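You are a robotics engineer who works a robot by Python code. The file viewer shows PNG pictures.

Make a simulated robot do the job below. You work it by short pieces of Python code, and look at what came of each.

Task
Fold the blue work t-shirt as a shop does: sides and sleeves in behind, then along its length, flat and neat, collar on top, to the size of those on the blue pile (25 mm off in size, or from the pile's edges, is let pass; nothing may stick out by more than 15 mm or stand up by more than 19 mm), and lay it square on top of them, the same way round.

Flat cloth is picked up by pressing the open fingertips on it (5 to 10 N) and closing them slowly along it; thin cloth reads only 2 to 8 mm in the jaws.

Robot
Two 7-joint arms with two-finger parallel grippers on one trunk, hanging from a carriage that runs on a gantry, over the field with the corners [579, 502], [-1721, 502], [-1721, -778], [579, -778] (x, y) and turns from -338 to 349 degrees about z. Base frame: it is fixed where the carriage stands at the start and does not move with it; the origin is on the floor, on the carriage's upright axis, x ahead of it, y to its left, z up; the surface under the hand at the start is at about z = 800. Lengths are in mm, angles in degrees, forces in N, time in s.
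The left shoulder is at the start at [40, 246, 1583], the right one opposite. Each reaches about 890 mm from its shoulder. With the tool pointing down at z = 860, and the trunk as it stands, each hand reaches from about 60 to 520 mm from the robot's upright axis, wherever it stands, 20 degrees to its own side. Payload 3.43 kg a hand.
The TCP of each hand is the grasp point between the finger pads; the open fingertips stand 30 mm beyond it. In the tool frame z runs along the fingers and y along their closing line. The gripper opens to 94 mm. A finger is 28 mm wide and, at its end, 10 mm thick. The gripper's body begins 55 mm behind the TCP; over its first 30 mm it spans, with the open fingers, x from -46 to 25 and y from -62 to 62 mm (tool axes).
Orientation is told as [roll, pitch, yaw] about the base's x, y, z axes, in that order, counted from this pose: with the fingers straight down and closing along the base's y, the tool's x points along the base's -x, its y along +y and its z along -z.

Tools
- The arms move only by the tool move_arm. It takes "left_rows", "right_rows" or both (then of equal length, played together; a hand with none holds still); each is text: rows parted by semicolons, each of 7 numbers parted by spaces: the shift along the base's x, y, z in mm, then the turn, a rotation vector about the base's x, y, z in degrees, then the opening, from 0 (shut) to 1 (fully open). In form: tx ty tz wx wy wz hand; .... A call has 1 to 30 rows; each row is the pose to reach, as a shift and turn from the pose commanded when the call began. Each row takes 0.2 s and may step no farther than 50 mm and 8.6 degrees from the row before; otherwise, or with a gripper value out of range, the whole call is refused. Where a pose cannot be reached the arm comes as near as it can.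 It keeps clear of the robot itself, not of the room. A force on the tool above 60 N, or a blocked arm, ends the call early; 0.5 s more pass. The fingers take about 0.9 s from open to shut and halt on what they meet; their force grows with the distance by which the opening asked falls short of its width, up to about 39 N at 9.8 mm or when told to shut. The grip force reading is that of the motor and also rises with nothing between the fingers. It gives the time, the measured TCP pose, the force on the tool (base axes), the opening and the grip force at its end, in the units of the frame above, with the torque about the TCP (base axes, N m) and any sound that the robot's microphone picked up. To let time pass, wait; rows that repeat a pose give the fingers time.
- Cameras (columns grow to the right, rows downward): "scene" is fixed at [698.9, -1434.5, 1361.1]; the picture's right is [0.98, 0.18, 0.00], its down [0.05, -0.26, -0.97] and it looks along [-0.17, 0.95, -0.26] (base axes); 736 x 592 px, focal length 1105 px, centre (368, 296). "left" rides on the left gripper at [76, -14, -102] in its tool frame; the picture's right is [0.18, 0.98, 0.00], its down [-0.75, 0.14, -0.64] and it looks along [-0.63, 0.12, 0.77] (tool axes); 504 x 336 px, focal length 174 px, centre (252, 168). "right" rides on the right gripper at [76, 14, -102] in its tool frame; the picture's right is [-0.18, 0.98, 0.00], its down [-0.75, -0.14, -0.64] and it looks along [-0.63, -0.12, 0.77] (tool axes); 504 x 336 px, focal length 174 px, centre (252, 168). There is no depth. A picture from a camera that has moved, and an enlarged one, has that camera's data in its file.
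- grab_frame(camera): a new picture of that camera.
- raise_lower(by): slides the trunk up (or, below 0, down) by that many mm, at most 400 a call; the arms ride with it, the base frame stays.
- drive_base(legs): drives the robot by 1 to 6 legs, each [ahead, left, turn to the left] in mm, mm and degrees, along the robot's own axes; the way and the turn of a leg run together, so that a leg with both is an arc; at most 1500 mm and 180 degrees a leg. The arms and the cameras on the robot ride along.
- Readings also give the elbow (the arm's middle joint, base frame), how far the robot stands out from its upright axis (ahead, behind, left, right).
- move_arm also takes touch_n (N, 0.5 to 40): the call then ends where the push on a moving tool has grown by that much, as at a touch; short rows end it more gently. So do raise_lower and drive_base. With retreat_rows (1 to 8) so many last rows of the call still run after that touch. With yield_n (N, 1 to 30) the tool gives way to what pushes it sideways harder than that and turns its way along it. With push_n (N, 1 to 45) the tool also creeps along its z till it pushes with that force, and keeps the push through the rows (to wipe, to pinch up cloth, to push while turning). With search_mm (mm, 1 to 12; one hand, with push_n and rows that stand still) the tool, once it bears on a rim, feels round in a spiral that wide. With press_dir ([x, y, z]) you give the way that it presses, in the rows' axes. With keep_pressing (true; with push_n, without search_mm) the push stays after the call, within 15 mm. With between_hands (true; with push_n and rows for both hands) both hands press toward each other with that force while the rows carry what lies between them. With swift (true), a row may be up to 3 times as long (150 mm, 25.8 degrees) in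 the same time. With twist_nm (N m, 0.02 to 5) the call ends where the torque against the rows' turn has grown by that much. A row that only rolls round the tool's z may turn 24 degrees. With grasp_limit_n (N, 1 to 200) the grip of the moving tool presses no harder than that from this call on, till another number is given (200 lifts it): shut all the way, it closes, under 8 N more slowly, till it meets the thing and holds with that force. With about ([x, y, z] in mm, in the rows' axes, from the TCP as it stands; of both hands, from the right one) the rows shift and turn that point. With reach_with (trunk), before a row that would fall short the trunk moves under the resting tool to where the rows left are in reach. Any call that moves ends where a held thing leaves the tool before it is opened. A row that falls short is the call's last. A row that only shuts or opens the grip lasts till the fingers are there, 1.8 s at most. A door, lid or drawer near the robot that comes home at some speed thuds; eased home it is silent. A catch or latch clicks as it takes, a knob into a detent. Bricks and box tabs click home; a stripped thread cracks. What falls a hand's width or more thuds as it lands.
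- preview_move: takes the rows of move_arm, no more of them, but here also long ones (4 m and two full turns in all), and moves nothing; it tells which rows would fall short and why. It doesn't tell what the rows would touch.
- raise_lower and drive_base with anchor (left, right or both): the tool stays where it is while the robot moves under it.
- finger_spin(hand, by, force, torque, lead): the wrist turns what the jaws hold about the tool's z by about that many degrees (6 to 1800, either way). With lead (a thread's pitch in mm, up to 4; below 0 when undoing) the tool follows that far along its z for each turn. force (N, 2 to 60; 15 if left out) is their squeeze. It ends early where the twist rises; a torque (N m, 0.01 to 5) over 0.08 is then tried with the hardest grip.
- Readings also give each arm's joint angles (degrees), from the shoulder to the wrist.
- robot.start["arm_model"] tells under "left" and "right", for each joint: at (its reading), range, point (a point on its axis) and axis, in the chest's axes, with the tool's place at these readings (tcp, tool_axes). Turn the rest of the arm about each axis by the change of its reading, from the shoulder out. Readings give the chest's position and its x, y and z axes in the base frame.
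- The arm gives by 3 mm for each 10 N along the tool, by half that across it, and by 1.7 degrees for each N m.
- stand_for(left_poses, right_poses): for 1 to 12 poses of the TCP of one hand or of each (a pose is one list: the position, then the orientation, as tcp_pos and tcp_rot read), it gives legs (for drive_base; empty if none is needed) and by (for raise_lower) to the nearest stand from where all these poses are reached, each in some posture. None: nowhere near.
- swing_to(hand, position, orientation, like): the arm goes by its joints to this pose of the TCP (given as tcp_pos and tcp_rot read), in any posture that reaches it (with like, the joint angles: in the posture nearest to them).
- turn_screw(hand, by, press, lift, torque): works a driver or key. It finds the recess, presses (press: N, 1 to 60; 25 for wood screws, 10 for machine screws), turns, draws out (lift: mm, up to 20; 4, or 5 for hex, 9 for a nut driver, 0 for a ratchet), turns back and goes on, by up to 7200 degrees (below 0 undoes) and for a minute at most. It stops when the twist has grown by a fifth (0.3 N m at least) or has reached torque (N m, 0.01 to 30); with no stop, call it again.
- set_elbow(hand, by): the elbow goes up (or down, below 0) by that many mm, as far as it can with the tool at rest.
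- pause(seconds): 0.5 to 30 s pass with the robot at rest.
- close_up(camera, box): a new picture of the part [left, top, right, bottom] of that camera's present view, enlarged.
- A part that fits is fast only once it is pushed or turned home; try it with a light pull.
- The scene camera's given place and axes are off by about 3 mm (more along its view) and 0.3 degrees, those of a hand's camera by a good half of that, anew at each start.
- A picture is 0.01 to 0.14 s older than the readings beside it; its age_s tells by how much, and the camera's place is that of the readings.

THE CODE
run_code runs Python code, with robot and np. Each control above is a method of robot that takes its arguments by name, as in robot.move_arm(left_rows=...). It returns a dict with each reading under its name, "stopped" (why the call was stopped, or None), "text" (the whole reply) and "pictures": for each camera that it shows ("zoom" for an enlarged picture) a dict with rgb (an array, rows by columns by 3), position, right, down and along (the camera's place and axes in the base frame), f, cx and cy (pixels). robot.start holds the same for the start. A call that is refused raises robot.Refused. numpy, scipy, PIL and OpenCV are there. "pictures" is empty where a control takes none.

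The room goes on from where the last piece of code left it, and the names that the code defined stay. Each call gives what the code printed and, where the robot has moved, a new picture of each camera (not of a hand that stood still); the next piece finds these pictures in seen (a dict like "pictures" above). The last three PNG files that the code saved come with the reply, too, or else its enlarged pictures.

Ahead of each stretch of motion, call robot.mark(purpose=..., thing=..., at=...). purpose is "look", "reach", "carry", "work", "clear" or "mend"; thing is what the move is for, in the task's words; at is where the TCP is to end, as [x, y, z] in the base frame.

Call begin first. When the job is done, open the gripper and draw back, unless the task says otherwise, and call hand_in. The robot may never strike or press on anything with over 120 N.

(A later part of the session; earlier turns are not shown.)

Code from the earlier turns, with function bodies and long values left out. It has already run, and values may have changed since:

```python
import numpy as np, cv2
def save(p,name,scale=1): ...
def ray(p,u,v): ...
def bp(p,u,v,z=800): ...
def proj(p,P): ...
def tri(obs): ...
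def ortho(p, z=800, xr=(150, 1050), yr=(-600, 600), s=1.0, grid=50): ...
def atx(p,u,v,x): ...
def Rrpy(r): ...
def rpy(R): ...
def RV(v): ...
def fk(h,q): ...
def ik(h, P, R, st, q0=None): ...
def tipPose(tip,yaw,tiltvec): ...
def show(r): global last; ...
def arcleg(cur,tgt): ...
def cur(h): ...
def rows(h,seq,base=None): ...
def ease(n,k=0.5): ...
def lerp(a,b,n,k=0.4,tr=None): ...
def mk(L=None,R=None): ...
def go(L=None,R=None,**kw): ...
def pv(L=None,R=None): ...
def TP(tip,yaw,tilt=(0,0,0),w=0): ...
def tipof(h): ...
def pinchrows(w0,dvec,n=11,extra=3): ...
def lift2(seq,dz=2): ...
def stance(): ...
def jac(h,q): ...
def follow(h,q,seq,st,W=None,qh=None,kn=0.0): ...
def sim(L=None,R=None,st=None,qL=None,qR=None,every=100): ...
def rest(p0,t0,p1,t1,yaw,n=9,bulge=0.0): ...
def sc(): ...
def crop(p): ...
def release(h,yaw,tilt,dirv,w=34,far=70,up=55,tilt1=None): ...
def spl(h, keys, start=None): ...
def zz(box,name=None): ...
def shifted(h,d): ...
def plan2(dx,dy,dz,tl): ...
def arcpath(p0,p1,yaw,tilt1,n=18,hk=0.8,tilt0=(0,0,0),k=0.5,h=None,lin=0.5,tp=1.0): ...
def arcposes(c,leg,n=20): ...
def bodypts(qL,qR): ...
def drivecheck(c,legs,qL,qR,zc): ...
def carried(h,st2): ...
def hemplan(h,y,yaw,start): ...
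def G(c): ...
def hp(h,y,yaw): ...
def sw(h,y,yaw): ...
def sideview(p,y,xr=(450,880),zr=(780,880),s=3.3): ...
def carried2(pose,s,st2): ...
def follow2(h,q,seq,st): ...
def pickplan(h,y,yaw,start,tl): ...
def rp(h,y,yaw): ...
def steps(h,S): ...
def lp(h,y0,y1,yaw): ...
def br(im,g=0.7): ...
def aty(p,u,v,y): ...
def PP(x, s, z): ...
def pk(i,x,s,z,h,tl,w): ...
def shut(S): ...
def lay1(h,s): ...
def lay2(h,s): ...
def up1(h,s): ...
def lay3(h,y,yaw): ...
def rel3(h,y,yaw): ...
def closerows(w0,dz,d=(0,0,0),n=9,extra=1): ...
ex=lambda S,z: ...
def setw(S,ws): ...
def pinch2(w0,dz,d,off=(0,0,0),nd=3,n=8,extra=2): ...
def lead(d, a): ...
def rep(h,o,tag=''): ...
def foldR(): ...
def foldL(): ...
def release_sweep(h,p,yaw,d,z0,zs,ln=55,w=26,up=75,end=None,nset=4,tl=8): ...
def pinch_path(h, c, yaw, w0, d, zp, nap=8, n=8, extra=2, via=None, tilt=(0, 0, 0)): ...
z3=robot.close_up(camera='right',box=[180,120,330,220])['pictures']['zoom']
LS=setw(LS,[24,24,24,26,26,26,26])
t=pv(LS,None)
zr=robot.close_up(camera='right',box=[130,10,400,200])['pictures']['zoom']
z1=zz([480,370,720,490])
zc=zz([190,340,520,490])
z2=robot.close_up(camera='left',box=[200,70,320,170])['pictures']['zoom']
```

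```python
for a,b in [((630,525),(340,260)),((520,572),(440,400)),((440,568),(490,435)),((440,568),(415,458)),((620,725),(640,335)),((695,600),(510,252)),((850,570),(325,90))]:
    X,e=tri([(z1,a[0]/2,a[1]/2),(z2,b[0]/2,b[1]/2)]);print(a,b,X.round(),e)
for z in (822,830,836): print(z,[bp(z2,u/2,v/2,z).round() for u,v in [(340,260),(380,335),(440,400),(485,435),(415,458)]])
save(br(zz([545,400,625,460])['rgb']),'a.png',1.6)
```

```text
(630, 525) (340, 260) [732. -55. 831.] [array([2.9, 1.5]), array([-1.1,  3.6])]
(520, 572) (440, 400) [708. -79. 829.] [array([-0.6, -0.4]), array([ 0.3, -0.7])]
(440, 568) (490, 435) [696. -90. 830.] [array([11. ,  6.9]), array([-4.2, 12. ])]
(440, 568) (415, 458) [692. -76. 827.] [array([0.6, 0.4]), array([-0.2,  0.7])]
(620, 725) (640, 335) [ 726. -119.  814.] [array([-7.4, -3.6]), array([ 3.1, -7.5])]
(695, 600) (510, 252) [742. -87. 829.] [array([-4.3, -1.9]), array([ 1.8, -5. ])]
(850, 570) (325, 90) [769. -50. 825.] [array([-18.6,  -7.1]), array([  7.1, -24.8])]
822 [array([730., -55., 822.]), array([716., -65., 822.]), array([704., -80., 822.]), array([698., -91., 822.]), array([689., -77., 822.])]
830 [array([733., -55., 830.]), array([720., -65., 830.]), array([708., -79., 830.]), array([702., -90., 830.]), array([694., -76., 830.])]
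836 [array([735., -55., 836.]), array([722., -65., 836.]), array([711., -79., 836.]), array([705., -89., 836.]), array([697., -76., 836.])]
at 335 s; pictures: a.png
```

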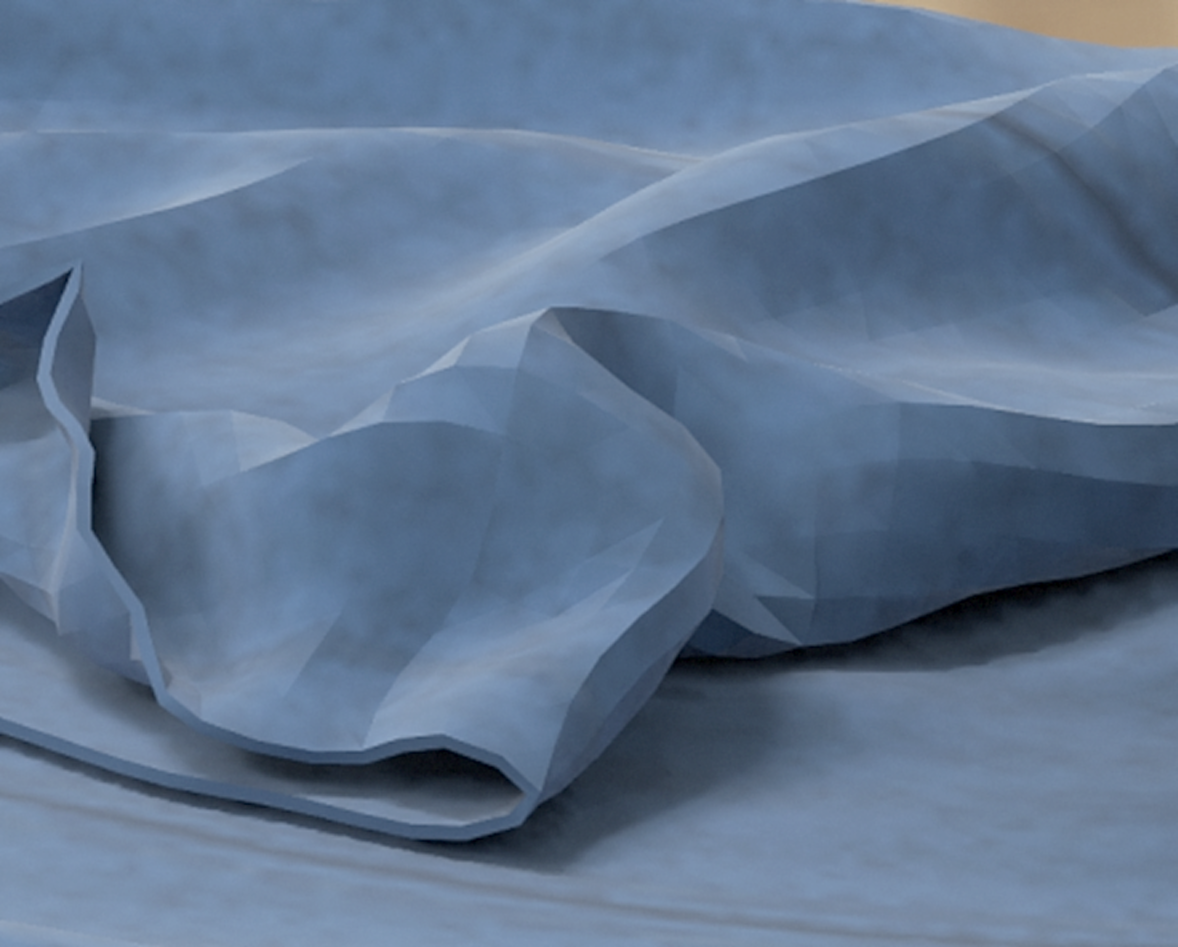

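```python
LP=pinch_path('left',(725.5,-110),188,30,(-0.14,0.99),810,nap=9);RP=pinch_path('right',(260,-2.5),14,30,(-0.24,0.97),806.3,nap=9)
LP=setw(LP,[30]*6)
print(steps('left',LP),steps('right',RP));t=pv(LP,RP);sim(LP,RP)
if 'every row' in t:
    robot.mark(purpose='mend',thing='blue work t-shirt (left sleeve and hem corner)',at=[724,-98,840])
    go(LP,RP,grasp_limit_n=20)
    a=robot.close_up(camera='right',box=[170,80,350,200])['pictures']['zoom']
    b=robot.close_up(camera='left',box=[150,80,330,200])['pictures']['zoom']
    save(br(np.hstack([b['rgb'],a['rgb']])),'a.png',1.5)
```

```text
(np.float64(19.6), np.float64(1.1)) (np.float64(21.4), np.float64(2.0))
every row is in reach
left end q [ 14.   1.   3.  57.  -0. -71. -84.] margin [ 73.  24. 141.  52.  79.  27.  83.] max x elbow/J5/J6 [712. 740. 740.] elbow end [ 709.  234. 1174.] min elbow z 1163.0
right end q [ -2.   6. -11.  77. -19. -73. -74.] margin [ 64.  23. 136.  56.  64.  26.  97.] max x elbow/J5/J6 [212. 227. 260.] elbow end [ 181.  335. 1157.] min elbow z 1156.0
t 339.5 stopped None base [455.1, 393.7, -90.4] chest [457.3, 389.4, 1494.5]
  left [723.7, -97.5, 840.2] [-0.1, -0.1, -172.1] F [-1.6, -0.4, 3.0] w 3.4 g 18.5 q [14.1, 0.0, 3.7, 57.5, 2.5, -71.7, -87.6] el [705.0, 235.0, 1174.0]
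  right [257.2, 8.7, 836.6] [-0.1, 0.1, 13.8] F [-1.4, -0.1, 0.7] w 2.8 g 20.3 q [-2.3, 6.5, -11.4, 77.7, -20.2, -73.0, -73.2] el [179.0, 335.0, 1156.0]
at 339 s; pictures: scene, right, left, a.png
```

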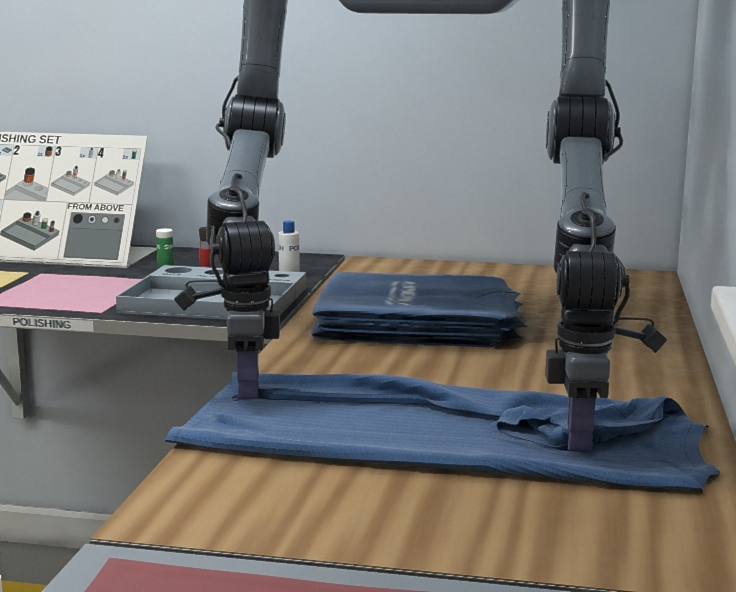

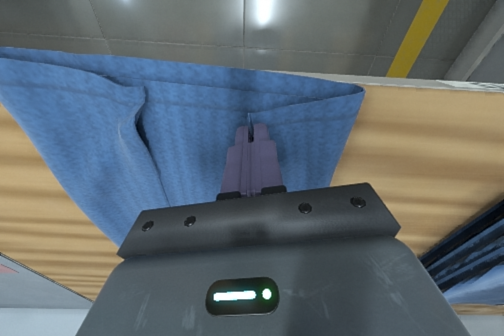

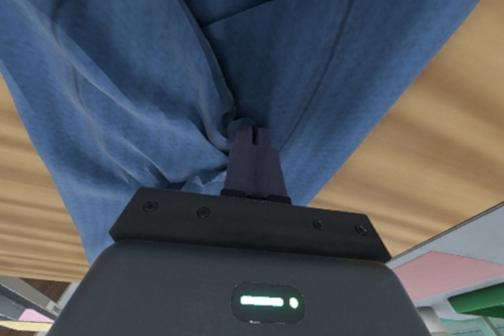

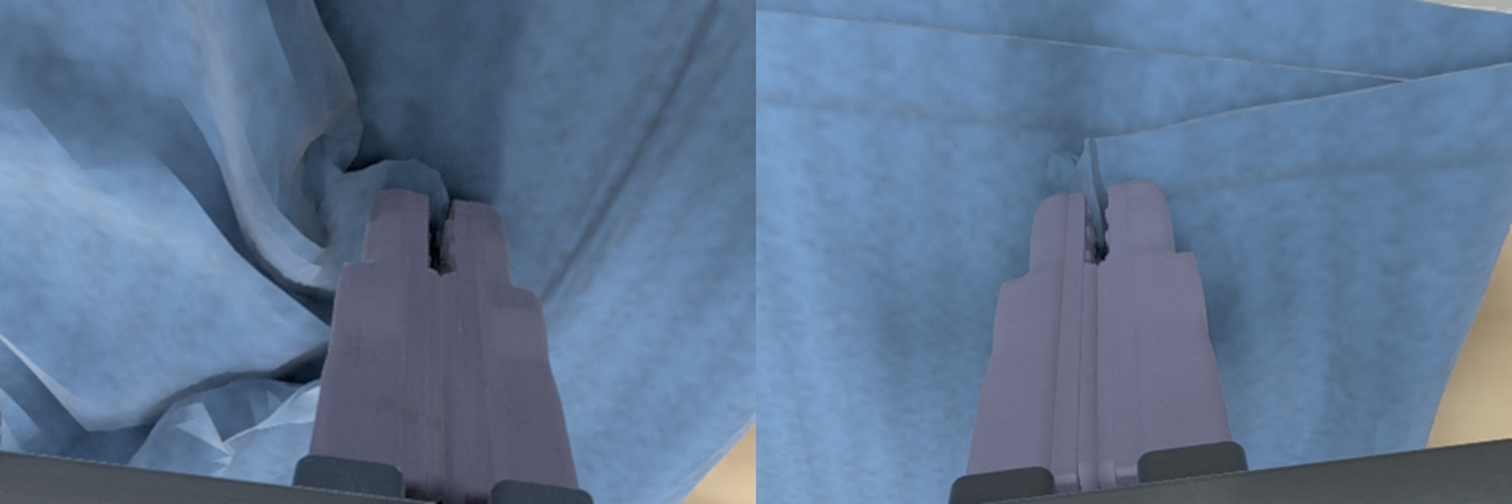

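```python
def arc2(p0,p1,y0,y1,t0,t1,n,h,lin=0.3):
    p0=np.array(p0,float);p1=np.array(p1,float);out=[]
    for t in ease(n,0.5):
        s=(1-lin)*(0.5-0.5*np.cos(np.pi*t))+lin*t;p=p0+(p1-p0)*s;p[2]+=h*np.sin(np.pi*t)
        out.append(TP(p,y0+(y1-y0)*t,np.array(t0)+(np.array(t1)-np.array(t0))*t,0))
    return out
LU=arc2((724,-97,811),(711,282,828),188,182,(0,0,0),(-12,0,0),22,178)
RU=arc2((257,9,807),(239,166,816),14,0,(0,0,0),(-12,0,0),22,70)
print(steps('left',LU),steps('right',RU));t=pv(LU,RU);sim(LU,RU)
if 'every row' in t:
    robot.mark(purpose='mend',thing='blue work t-shirt (open the left side)',at=[711,288,857])
    go(LU,RU)
    save(br(zz([200,290,736,510])['rgb']),'c.png',2);save(br(zz([500,320,700,440])['rgb']),'a.png',2)
    pl=G('left');save(br(ortho(pl,808,(560,850),(-50,350),2.6,grid=25)),'o.png')
```

```text
(np.float64(31.6), np.float64(0.8)) (np.float64(13.3), np.float64(1.1))
every row is in reach
left end q [-54. -11.  10. 110.  -6. -44. -98.] margin [ 10.  10. 137.  10.  78.  18.  74.] max x elbow/J5/J6 [704. 716. 724.] elbow end [ 643.  599. 1273.] min elbow z 1154.0
right end q [-32.  21. -22. 103.   1. -55. -62.] margin [ 34.  29. 125.  33.  63.  36.  99.] max x elbow/J5/J6 [179. 219. 257.] elbow end [ 102.  497. 1207.] min elbow z 1156.0
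t 344.4 stopped None base [455.1, 393.7, -90.4] chest [457.5, 389.6, 1494.6]
  left [711.1, 288.8, 856.3] [11.9, -0.2, -178.1] F [1.3, 0.5, 1.1] w 3.4 g 18.2 q [-54.5, -6.5, 6.0, 110.0, -3.7, -43.4, -93.4] el [669.9, 604.0, 1274.0]
  right [238.7, 173.0, 844.5] [-11.9, 0.1, 0.3] F [-0.8, -0.5, 0.5] w 2.8 g 20.3 q [-32.5, 19.7, -20.4, 102.9, 1.8, -55.2, -64.2] el [108.0, 501.0, 1207.0]
at 344 s; pictures: scene, right, left, c.png, a.png, o.png
```

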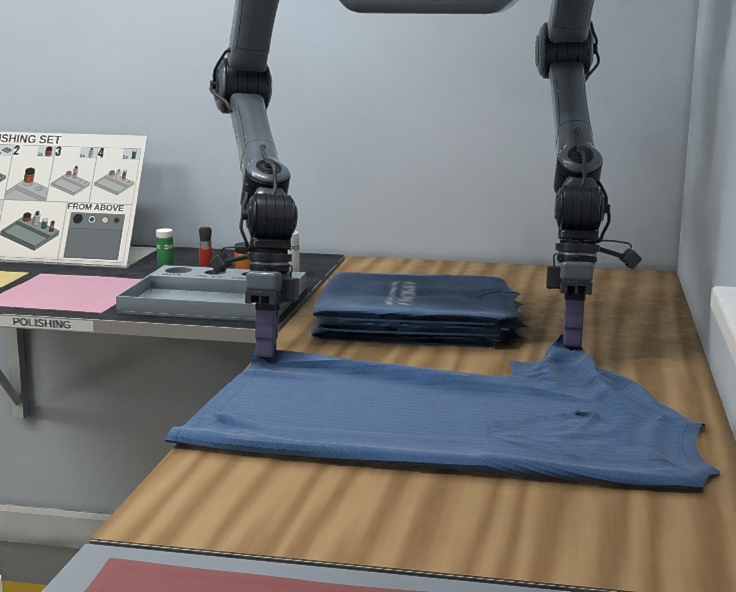

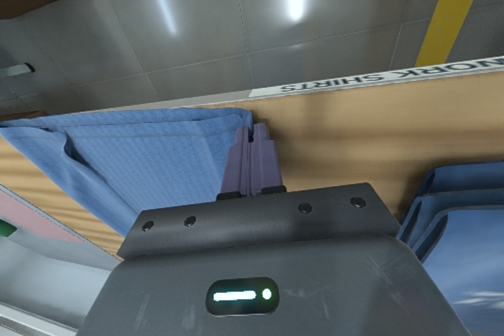

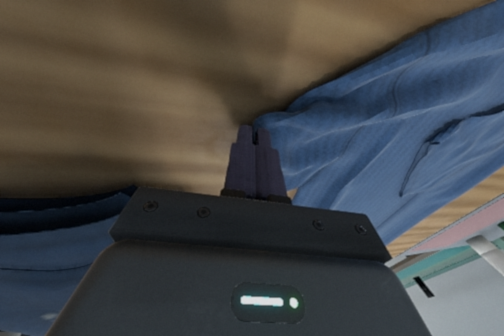

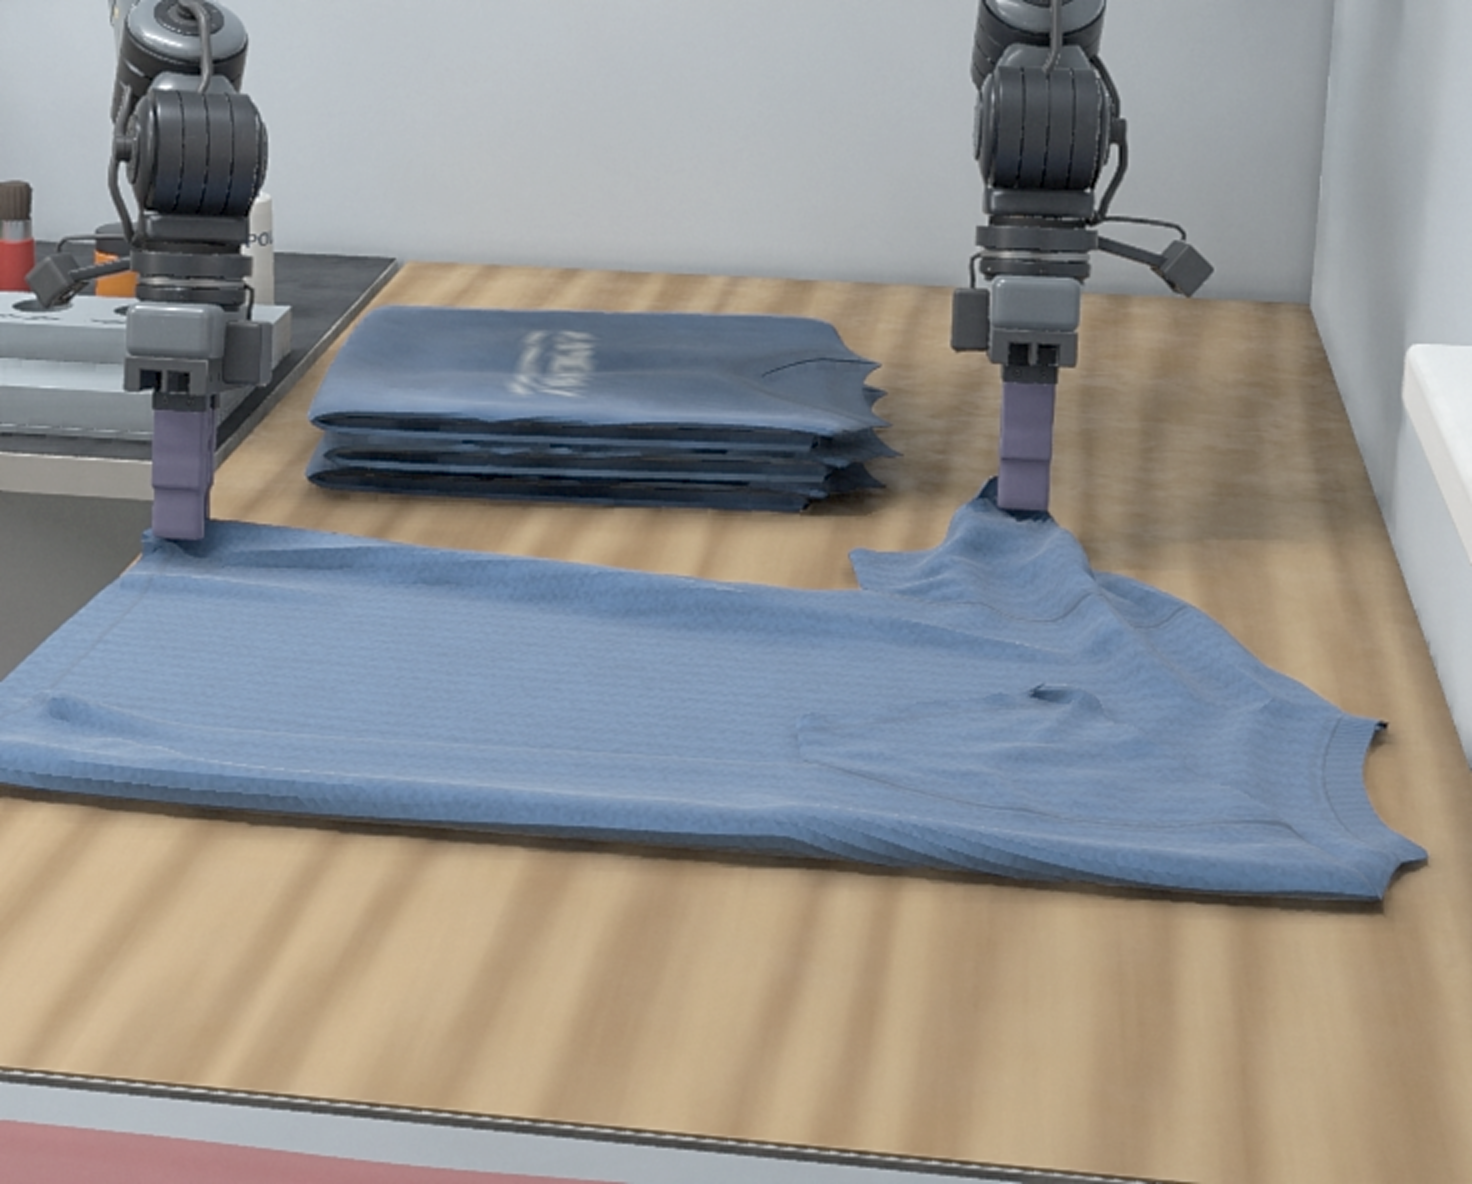

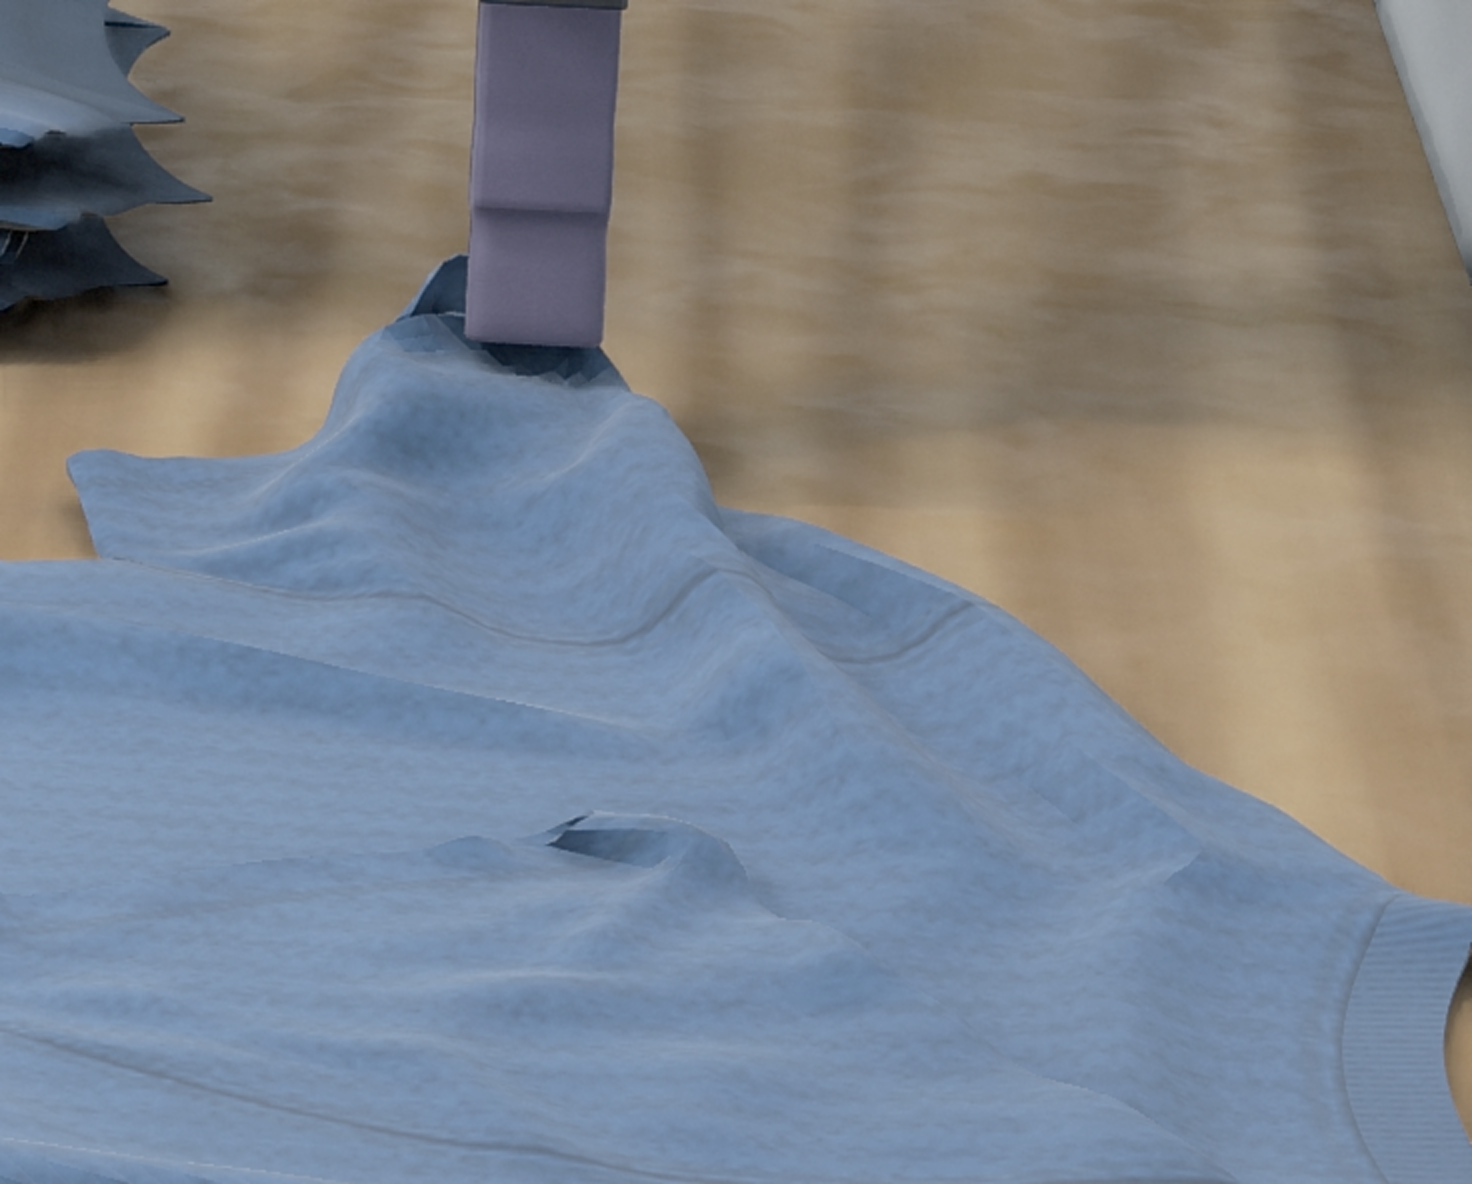

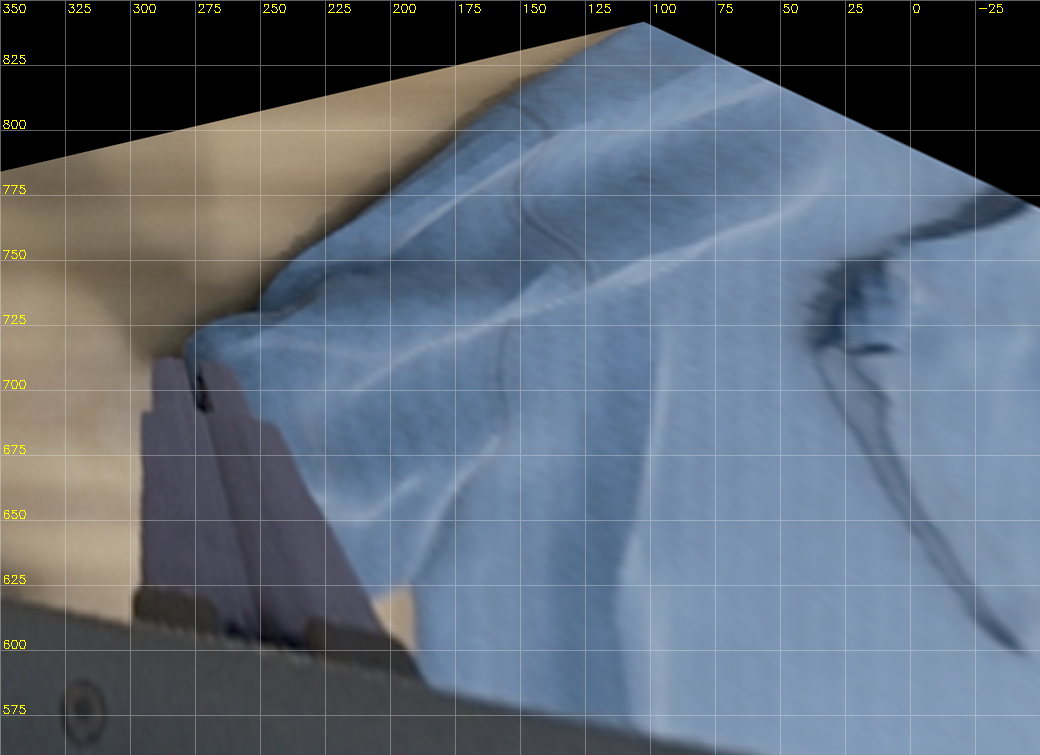

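```python
LU=arc2((711,282,828),(719,-98,819),182,184,(-12,0,0),(10,0,0),22,168,lin=0.4)
RU=arc2((239,166,816),(239,14,812),0,4,(-12,0,0),(8,0,0),22,68,lin=0.4)
print(steps('left',LU),steps('right',RU));t=pv(LU,RU);sim(LU,RU)
if 'every row' in t:
    robot.mark(purpose='work',thing='blue work t-shirt (fold the left side in)',at=[719,-103,849])
    go(LU,RU)
    save(br(zz([160,320,736,520])['rgb']),'c.png',2);save(br(zz([480,370,720,490])['rgb']),'a.png',2)
    pl=G('left');pr=G('right')
    a=ortho(pl,808,(450,850),(-240,160),2);b=ortho(pr,808,(170,570),(-240,160),2)
    save(br(np.hstack([a,b])),'o.png')
```

```text
(np.float64(30.6), np.float64(1.3)) (np.float64(12.6), np.float64(1.2))
every row is in reach
left end q [ 22.   1.   2.  47.   0. -79. -88.] margin [ 10.  16. 141.  12.  80.  12.  79.] max x elbow/J5/J6 [709. 716. 719.] elbow end [ 709.  190. 1193.] min elbow z 1155.0
right end q [  1.   2.  -4.  74. -19. -82. -72.] margin [ 33.  25. 127.  34.  64.  29. 100.] max x elbow/J5/J6 [202. 210. 239.] elbow end [ 200.  317. 1156.] min elbow z 1155.0
t 349.3 stopped None base [455.1, 393.7, -90.4] chest [457.3, 389.7, 1495.2]
  left [719.0, -103.1, 848.7] [-9.6, 0.5, -176.1] F [0.4, 1.2, 1.0] w 3.4 g 18.0 q [22.0, 1.2, 1.9, 47.3, -1.1, -78.9, -86.7] el [710.0, 192.0, 1193.0]
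  right [239.4, 9.2, 842.0] [7.9, -0.6, 3.5] F [-0.6, -0.9, 0.8] w 2.8 g 19.5 q [0.6, 2.1, -3.5, 74.0, -19.3, -81.9, -71.7] el [200.0, 317.0, 1157.0]
at 349 s; pictures: scene, right, left, c.png, a.png, o.png
```

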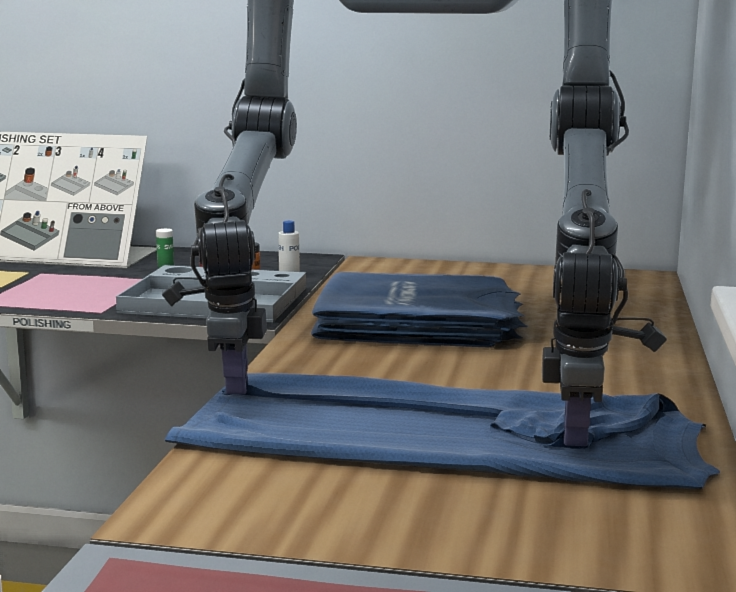

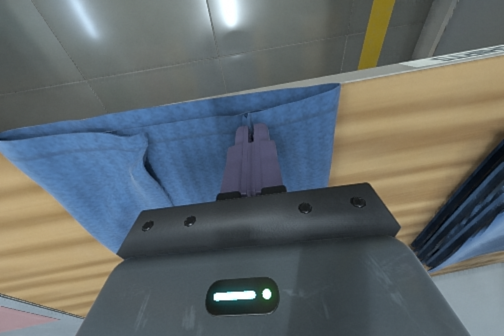

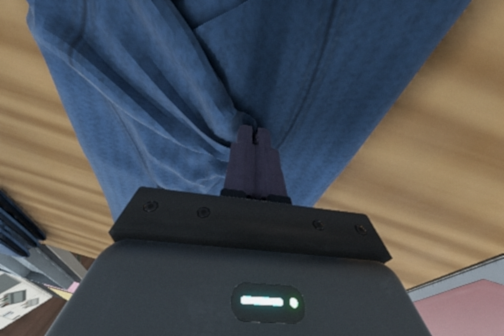

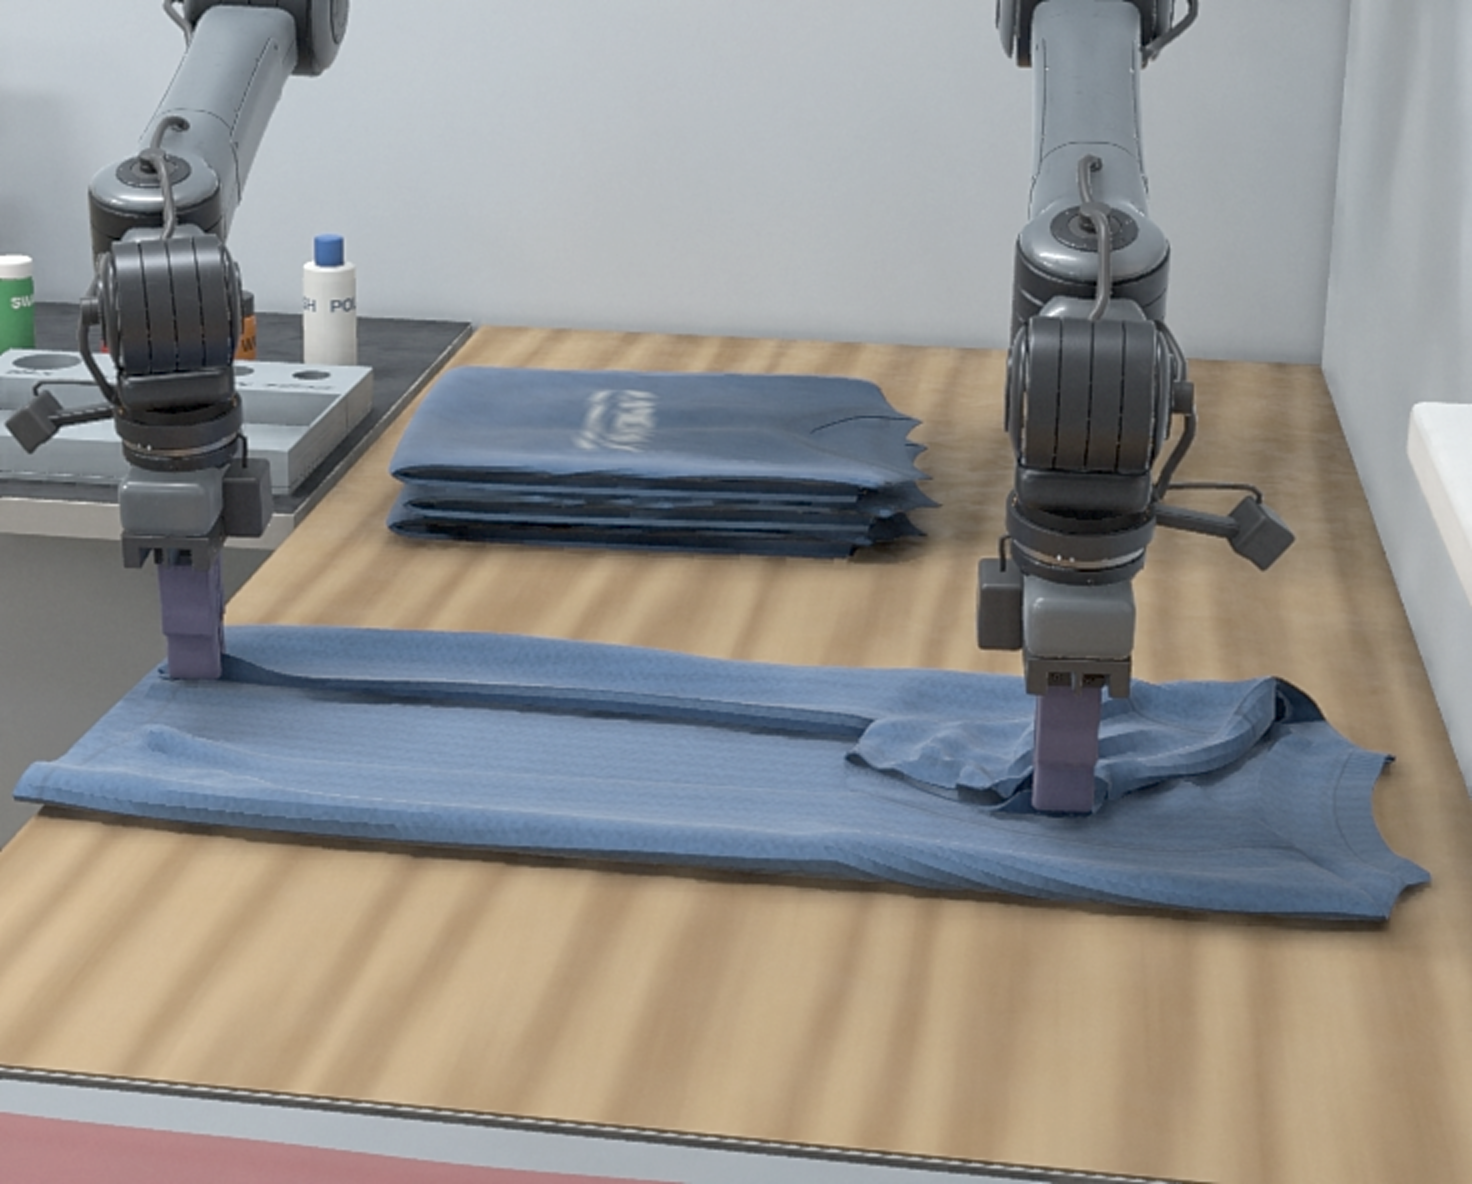

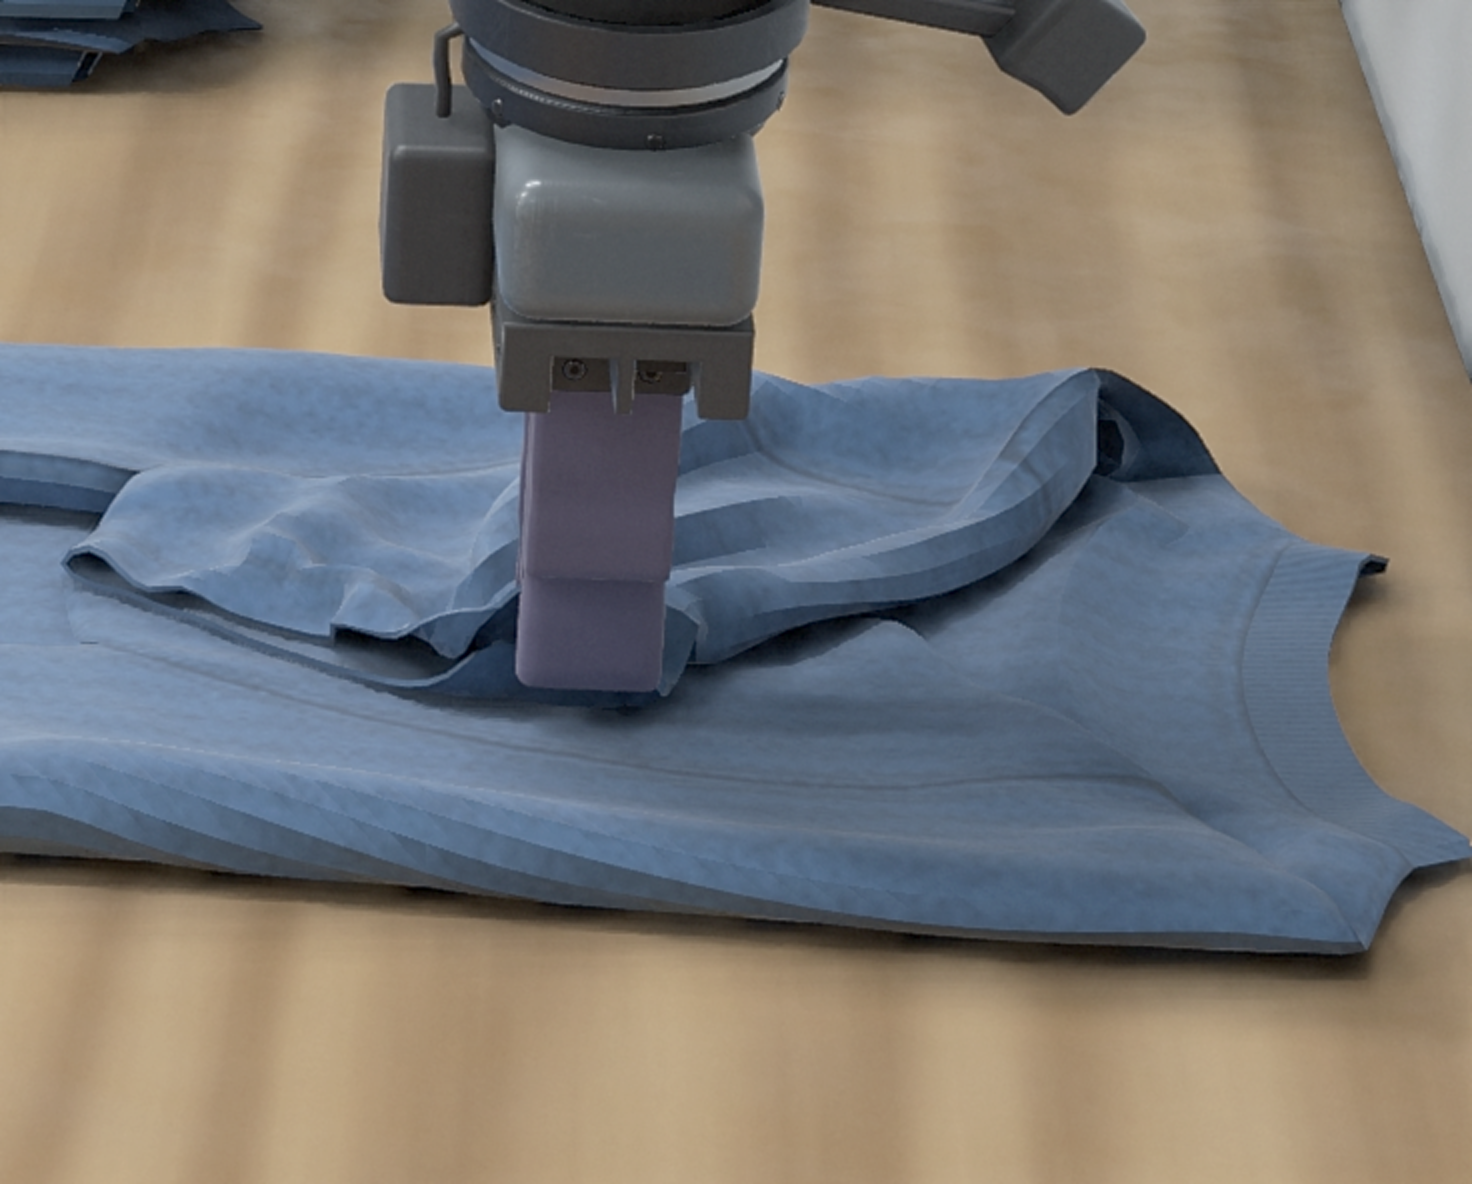

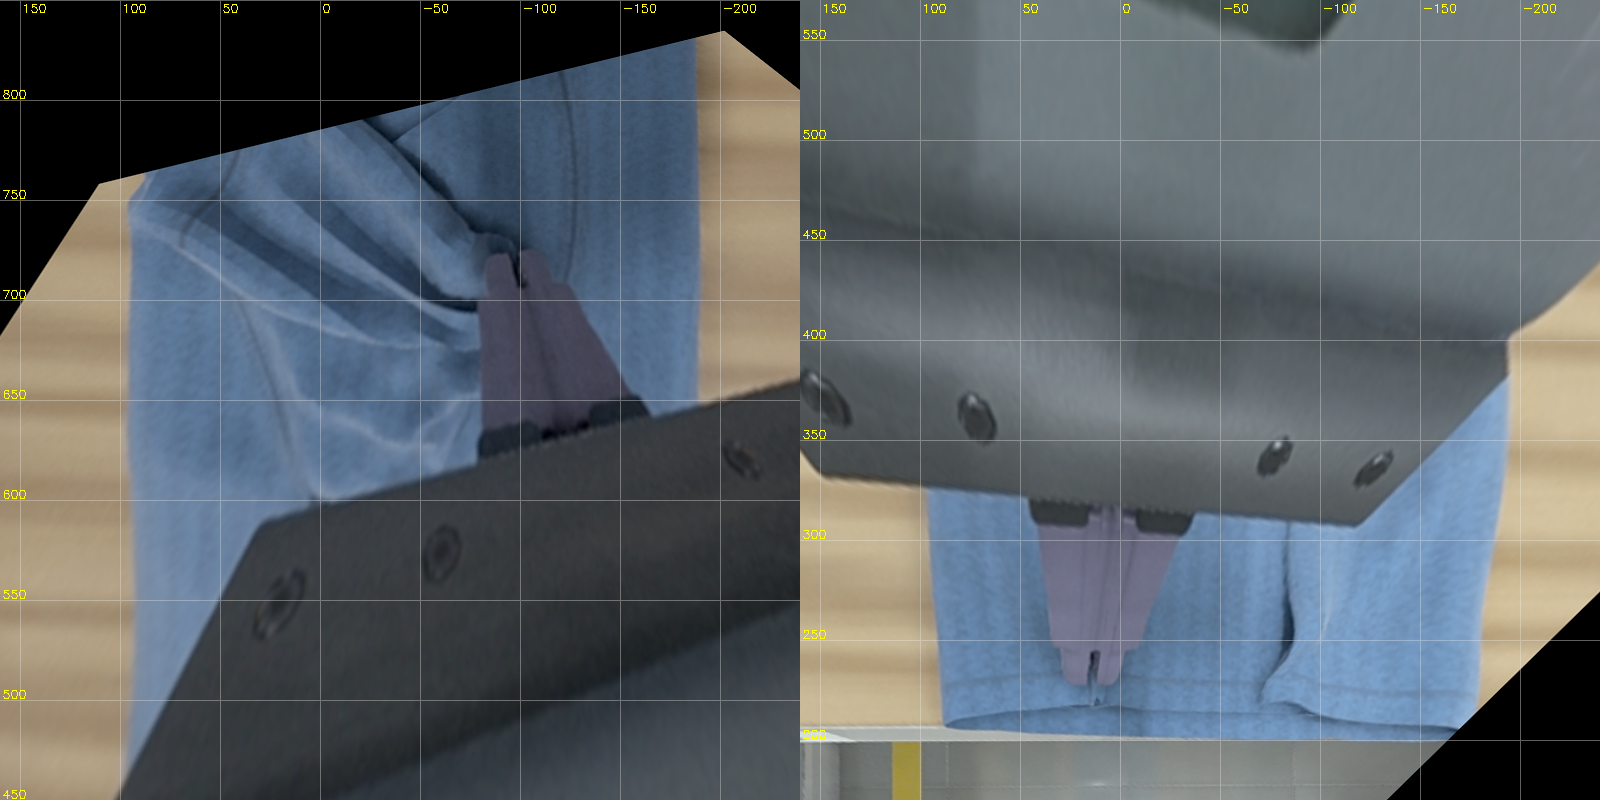

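```python
A=shut(spl('left',[(3,(728,-98,816),182,(8,0,0),0)]))
B=spl('left',[(2,(728,-98,818),182,(7,0,0),24),(5,(728,-101,826),182,(2,0,0),26),(11,(740,-70,925),180,(0,0,0),30)],start=A[-1]);LS=A+setw(B,[24,24,24])
A=shut(spl('right',[(3,(236,5,810),3,(6,0,0),0)]))
B=spl('right',[(2,(236,5,812),3,(6,0,0),24),(5,(236,2,820),2,(2,0,0),26),(11,(250,-20,925),0,(0,0,0),30)],start=A[-1]);RS=A+setw(B,[24,24,24])
t=pv(LS,RS)
if 'every row' in t:
    robot.mark(purpose='clear',thing='blue work t-shirt (left flap)',at=[740,-70,955])
    go(LS,RS)
    save(br(zz([160,320,736,520])['rgb']),'c.png',2);z1=zz([480,370,720,490]);save(br(z1['rgb']),'a.png',2)
    pl=G('left');pr=G('right')
    a=ortho(pl,808,(450,850),(-240,160),2);b=ortho(pr,808,(170,570),(-240,160),2)
    save(br(np.hstack([a,b])),'o.png')
```

```text
every row is in reach
t 352.7 stopped None base [455.1, 393.7, -90.4] chest [457.3, 389.5, 1495.1]
  left [739.9, -70.7, 955.5] [-0.1, 0.1, -179.8] F [0.1, -0.6, 0.2] w 30.4 g 0.0 q [4.6, 0.3, 6.9, 88.0, -7.2, -92.8, -89.1] el [709.0, 290.0, 1160.0]
  right [249.5, -20.2, 955.5] [0.0, 0.3, 0.2] F [0.9, 0.3, -0.4] w 29.8 g 0.0 q [-2.8, -0.9, -1.5, 96.1, -20.5, -93.7, -68.7] el [217.0, 337.0, 1155.0]
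at 353 s; pictures: scene, right, left, c.png, a.png, o.png
```

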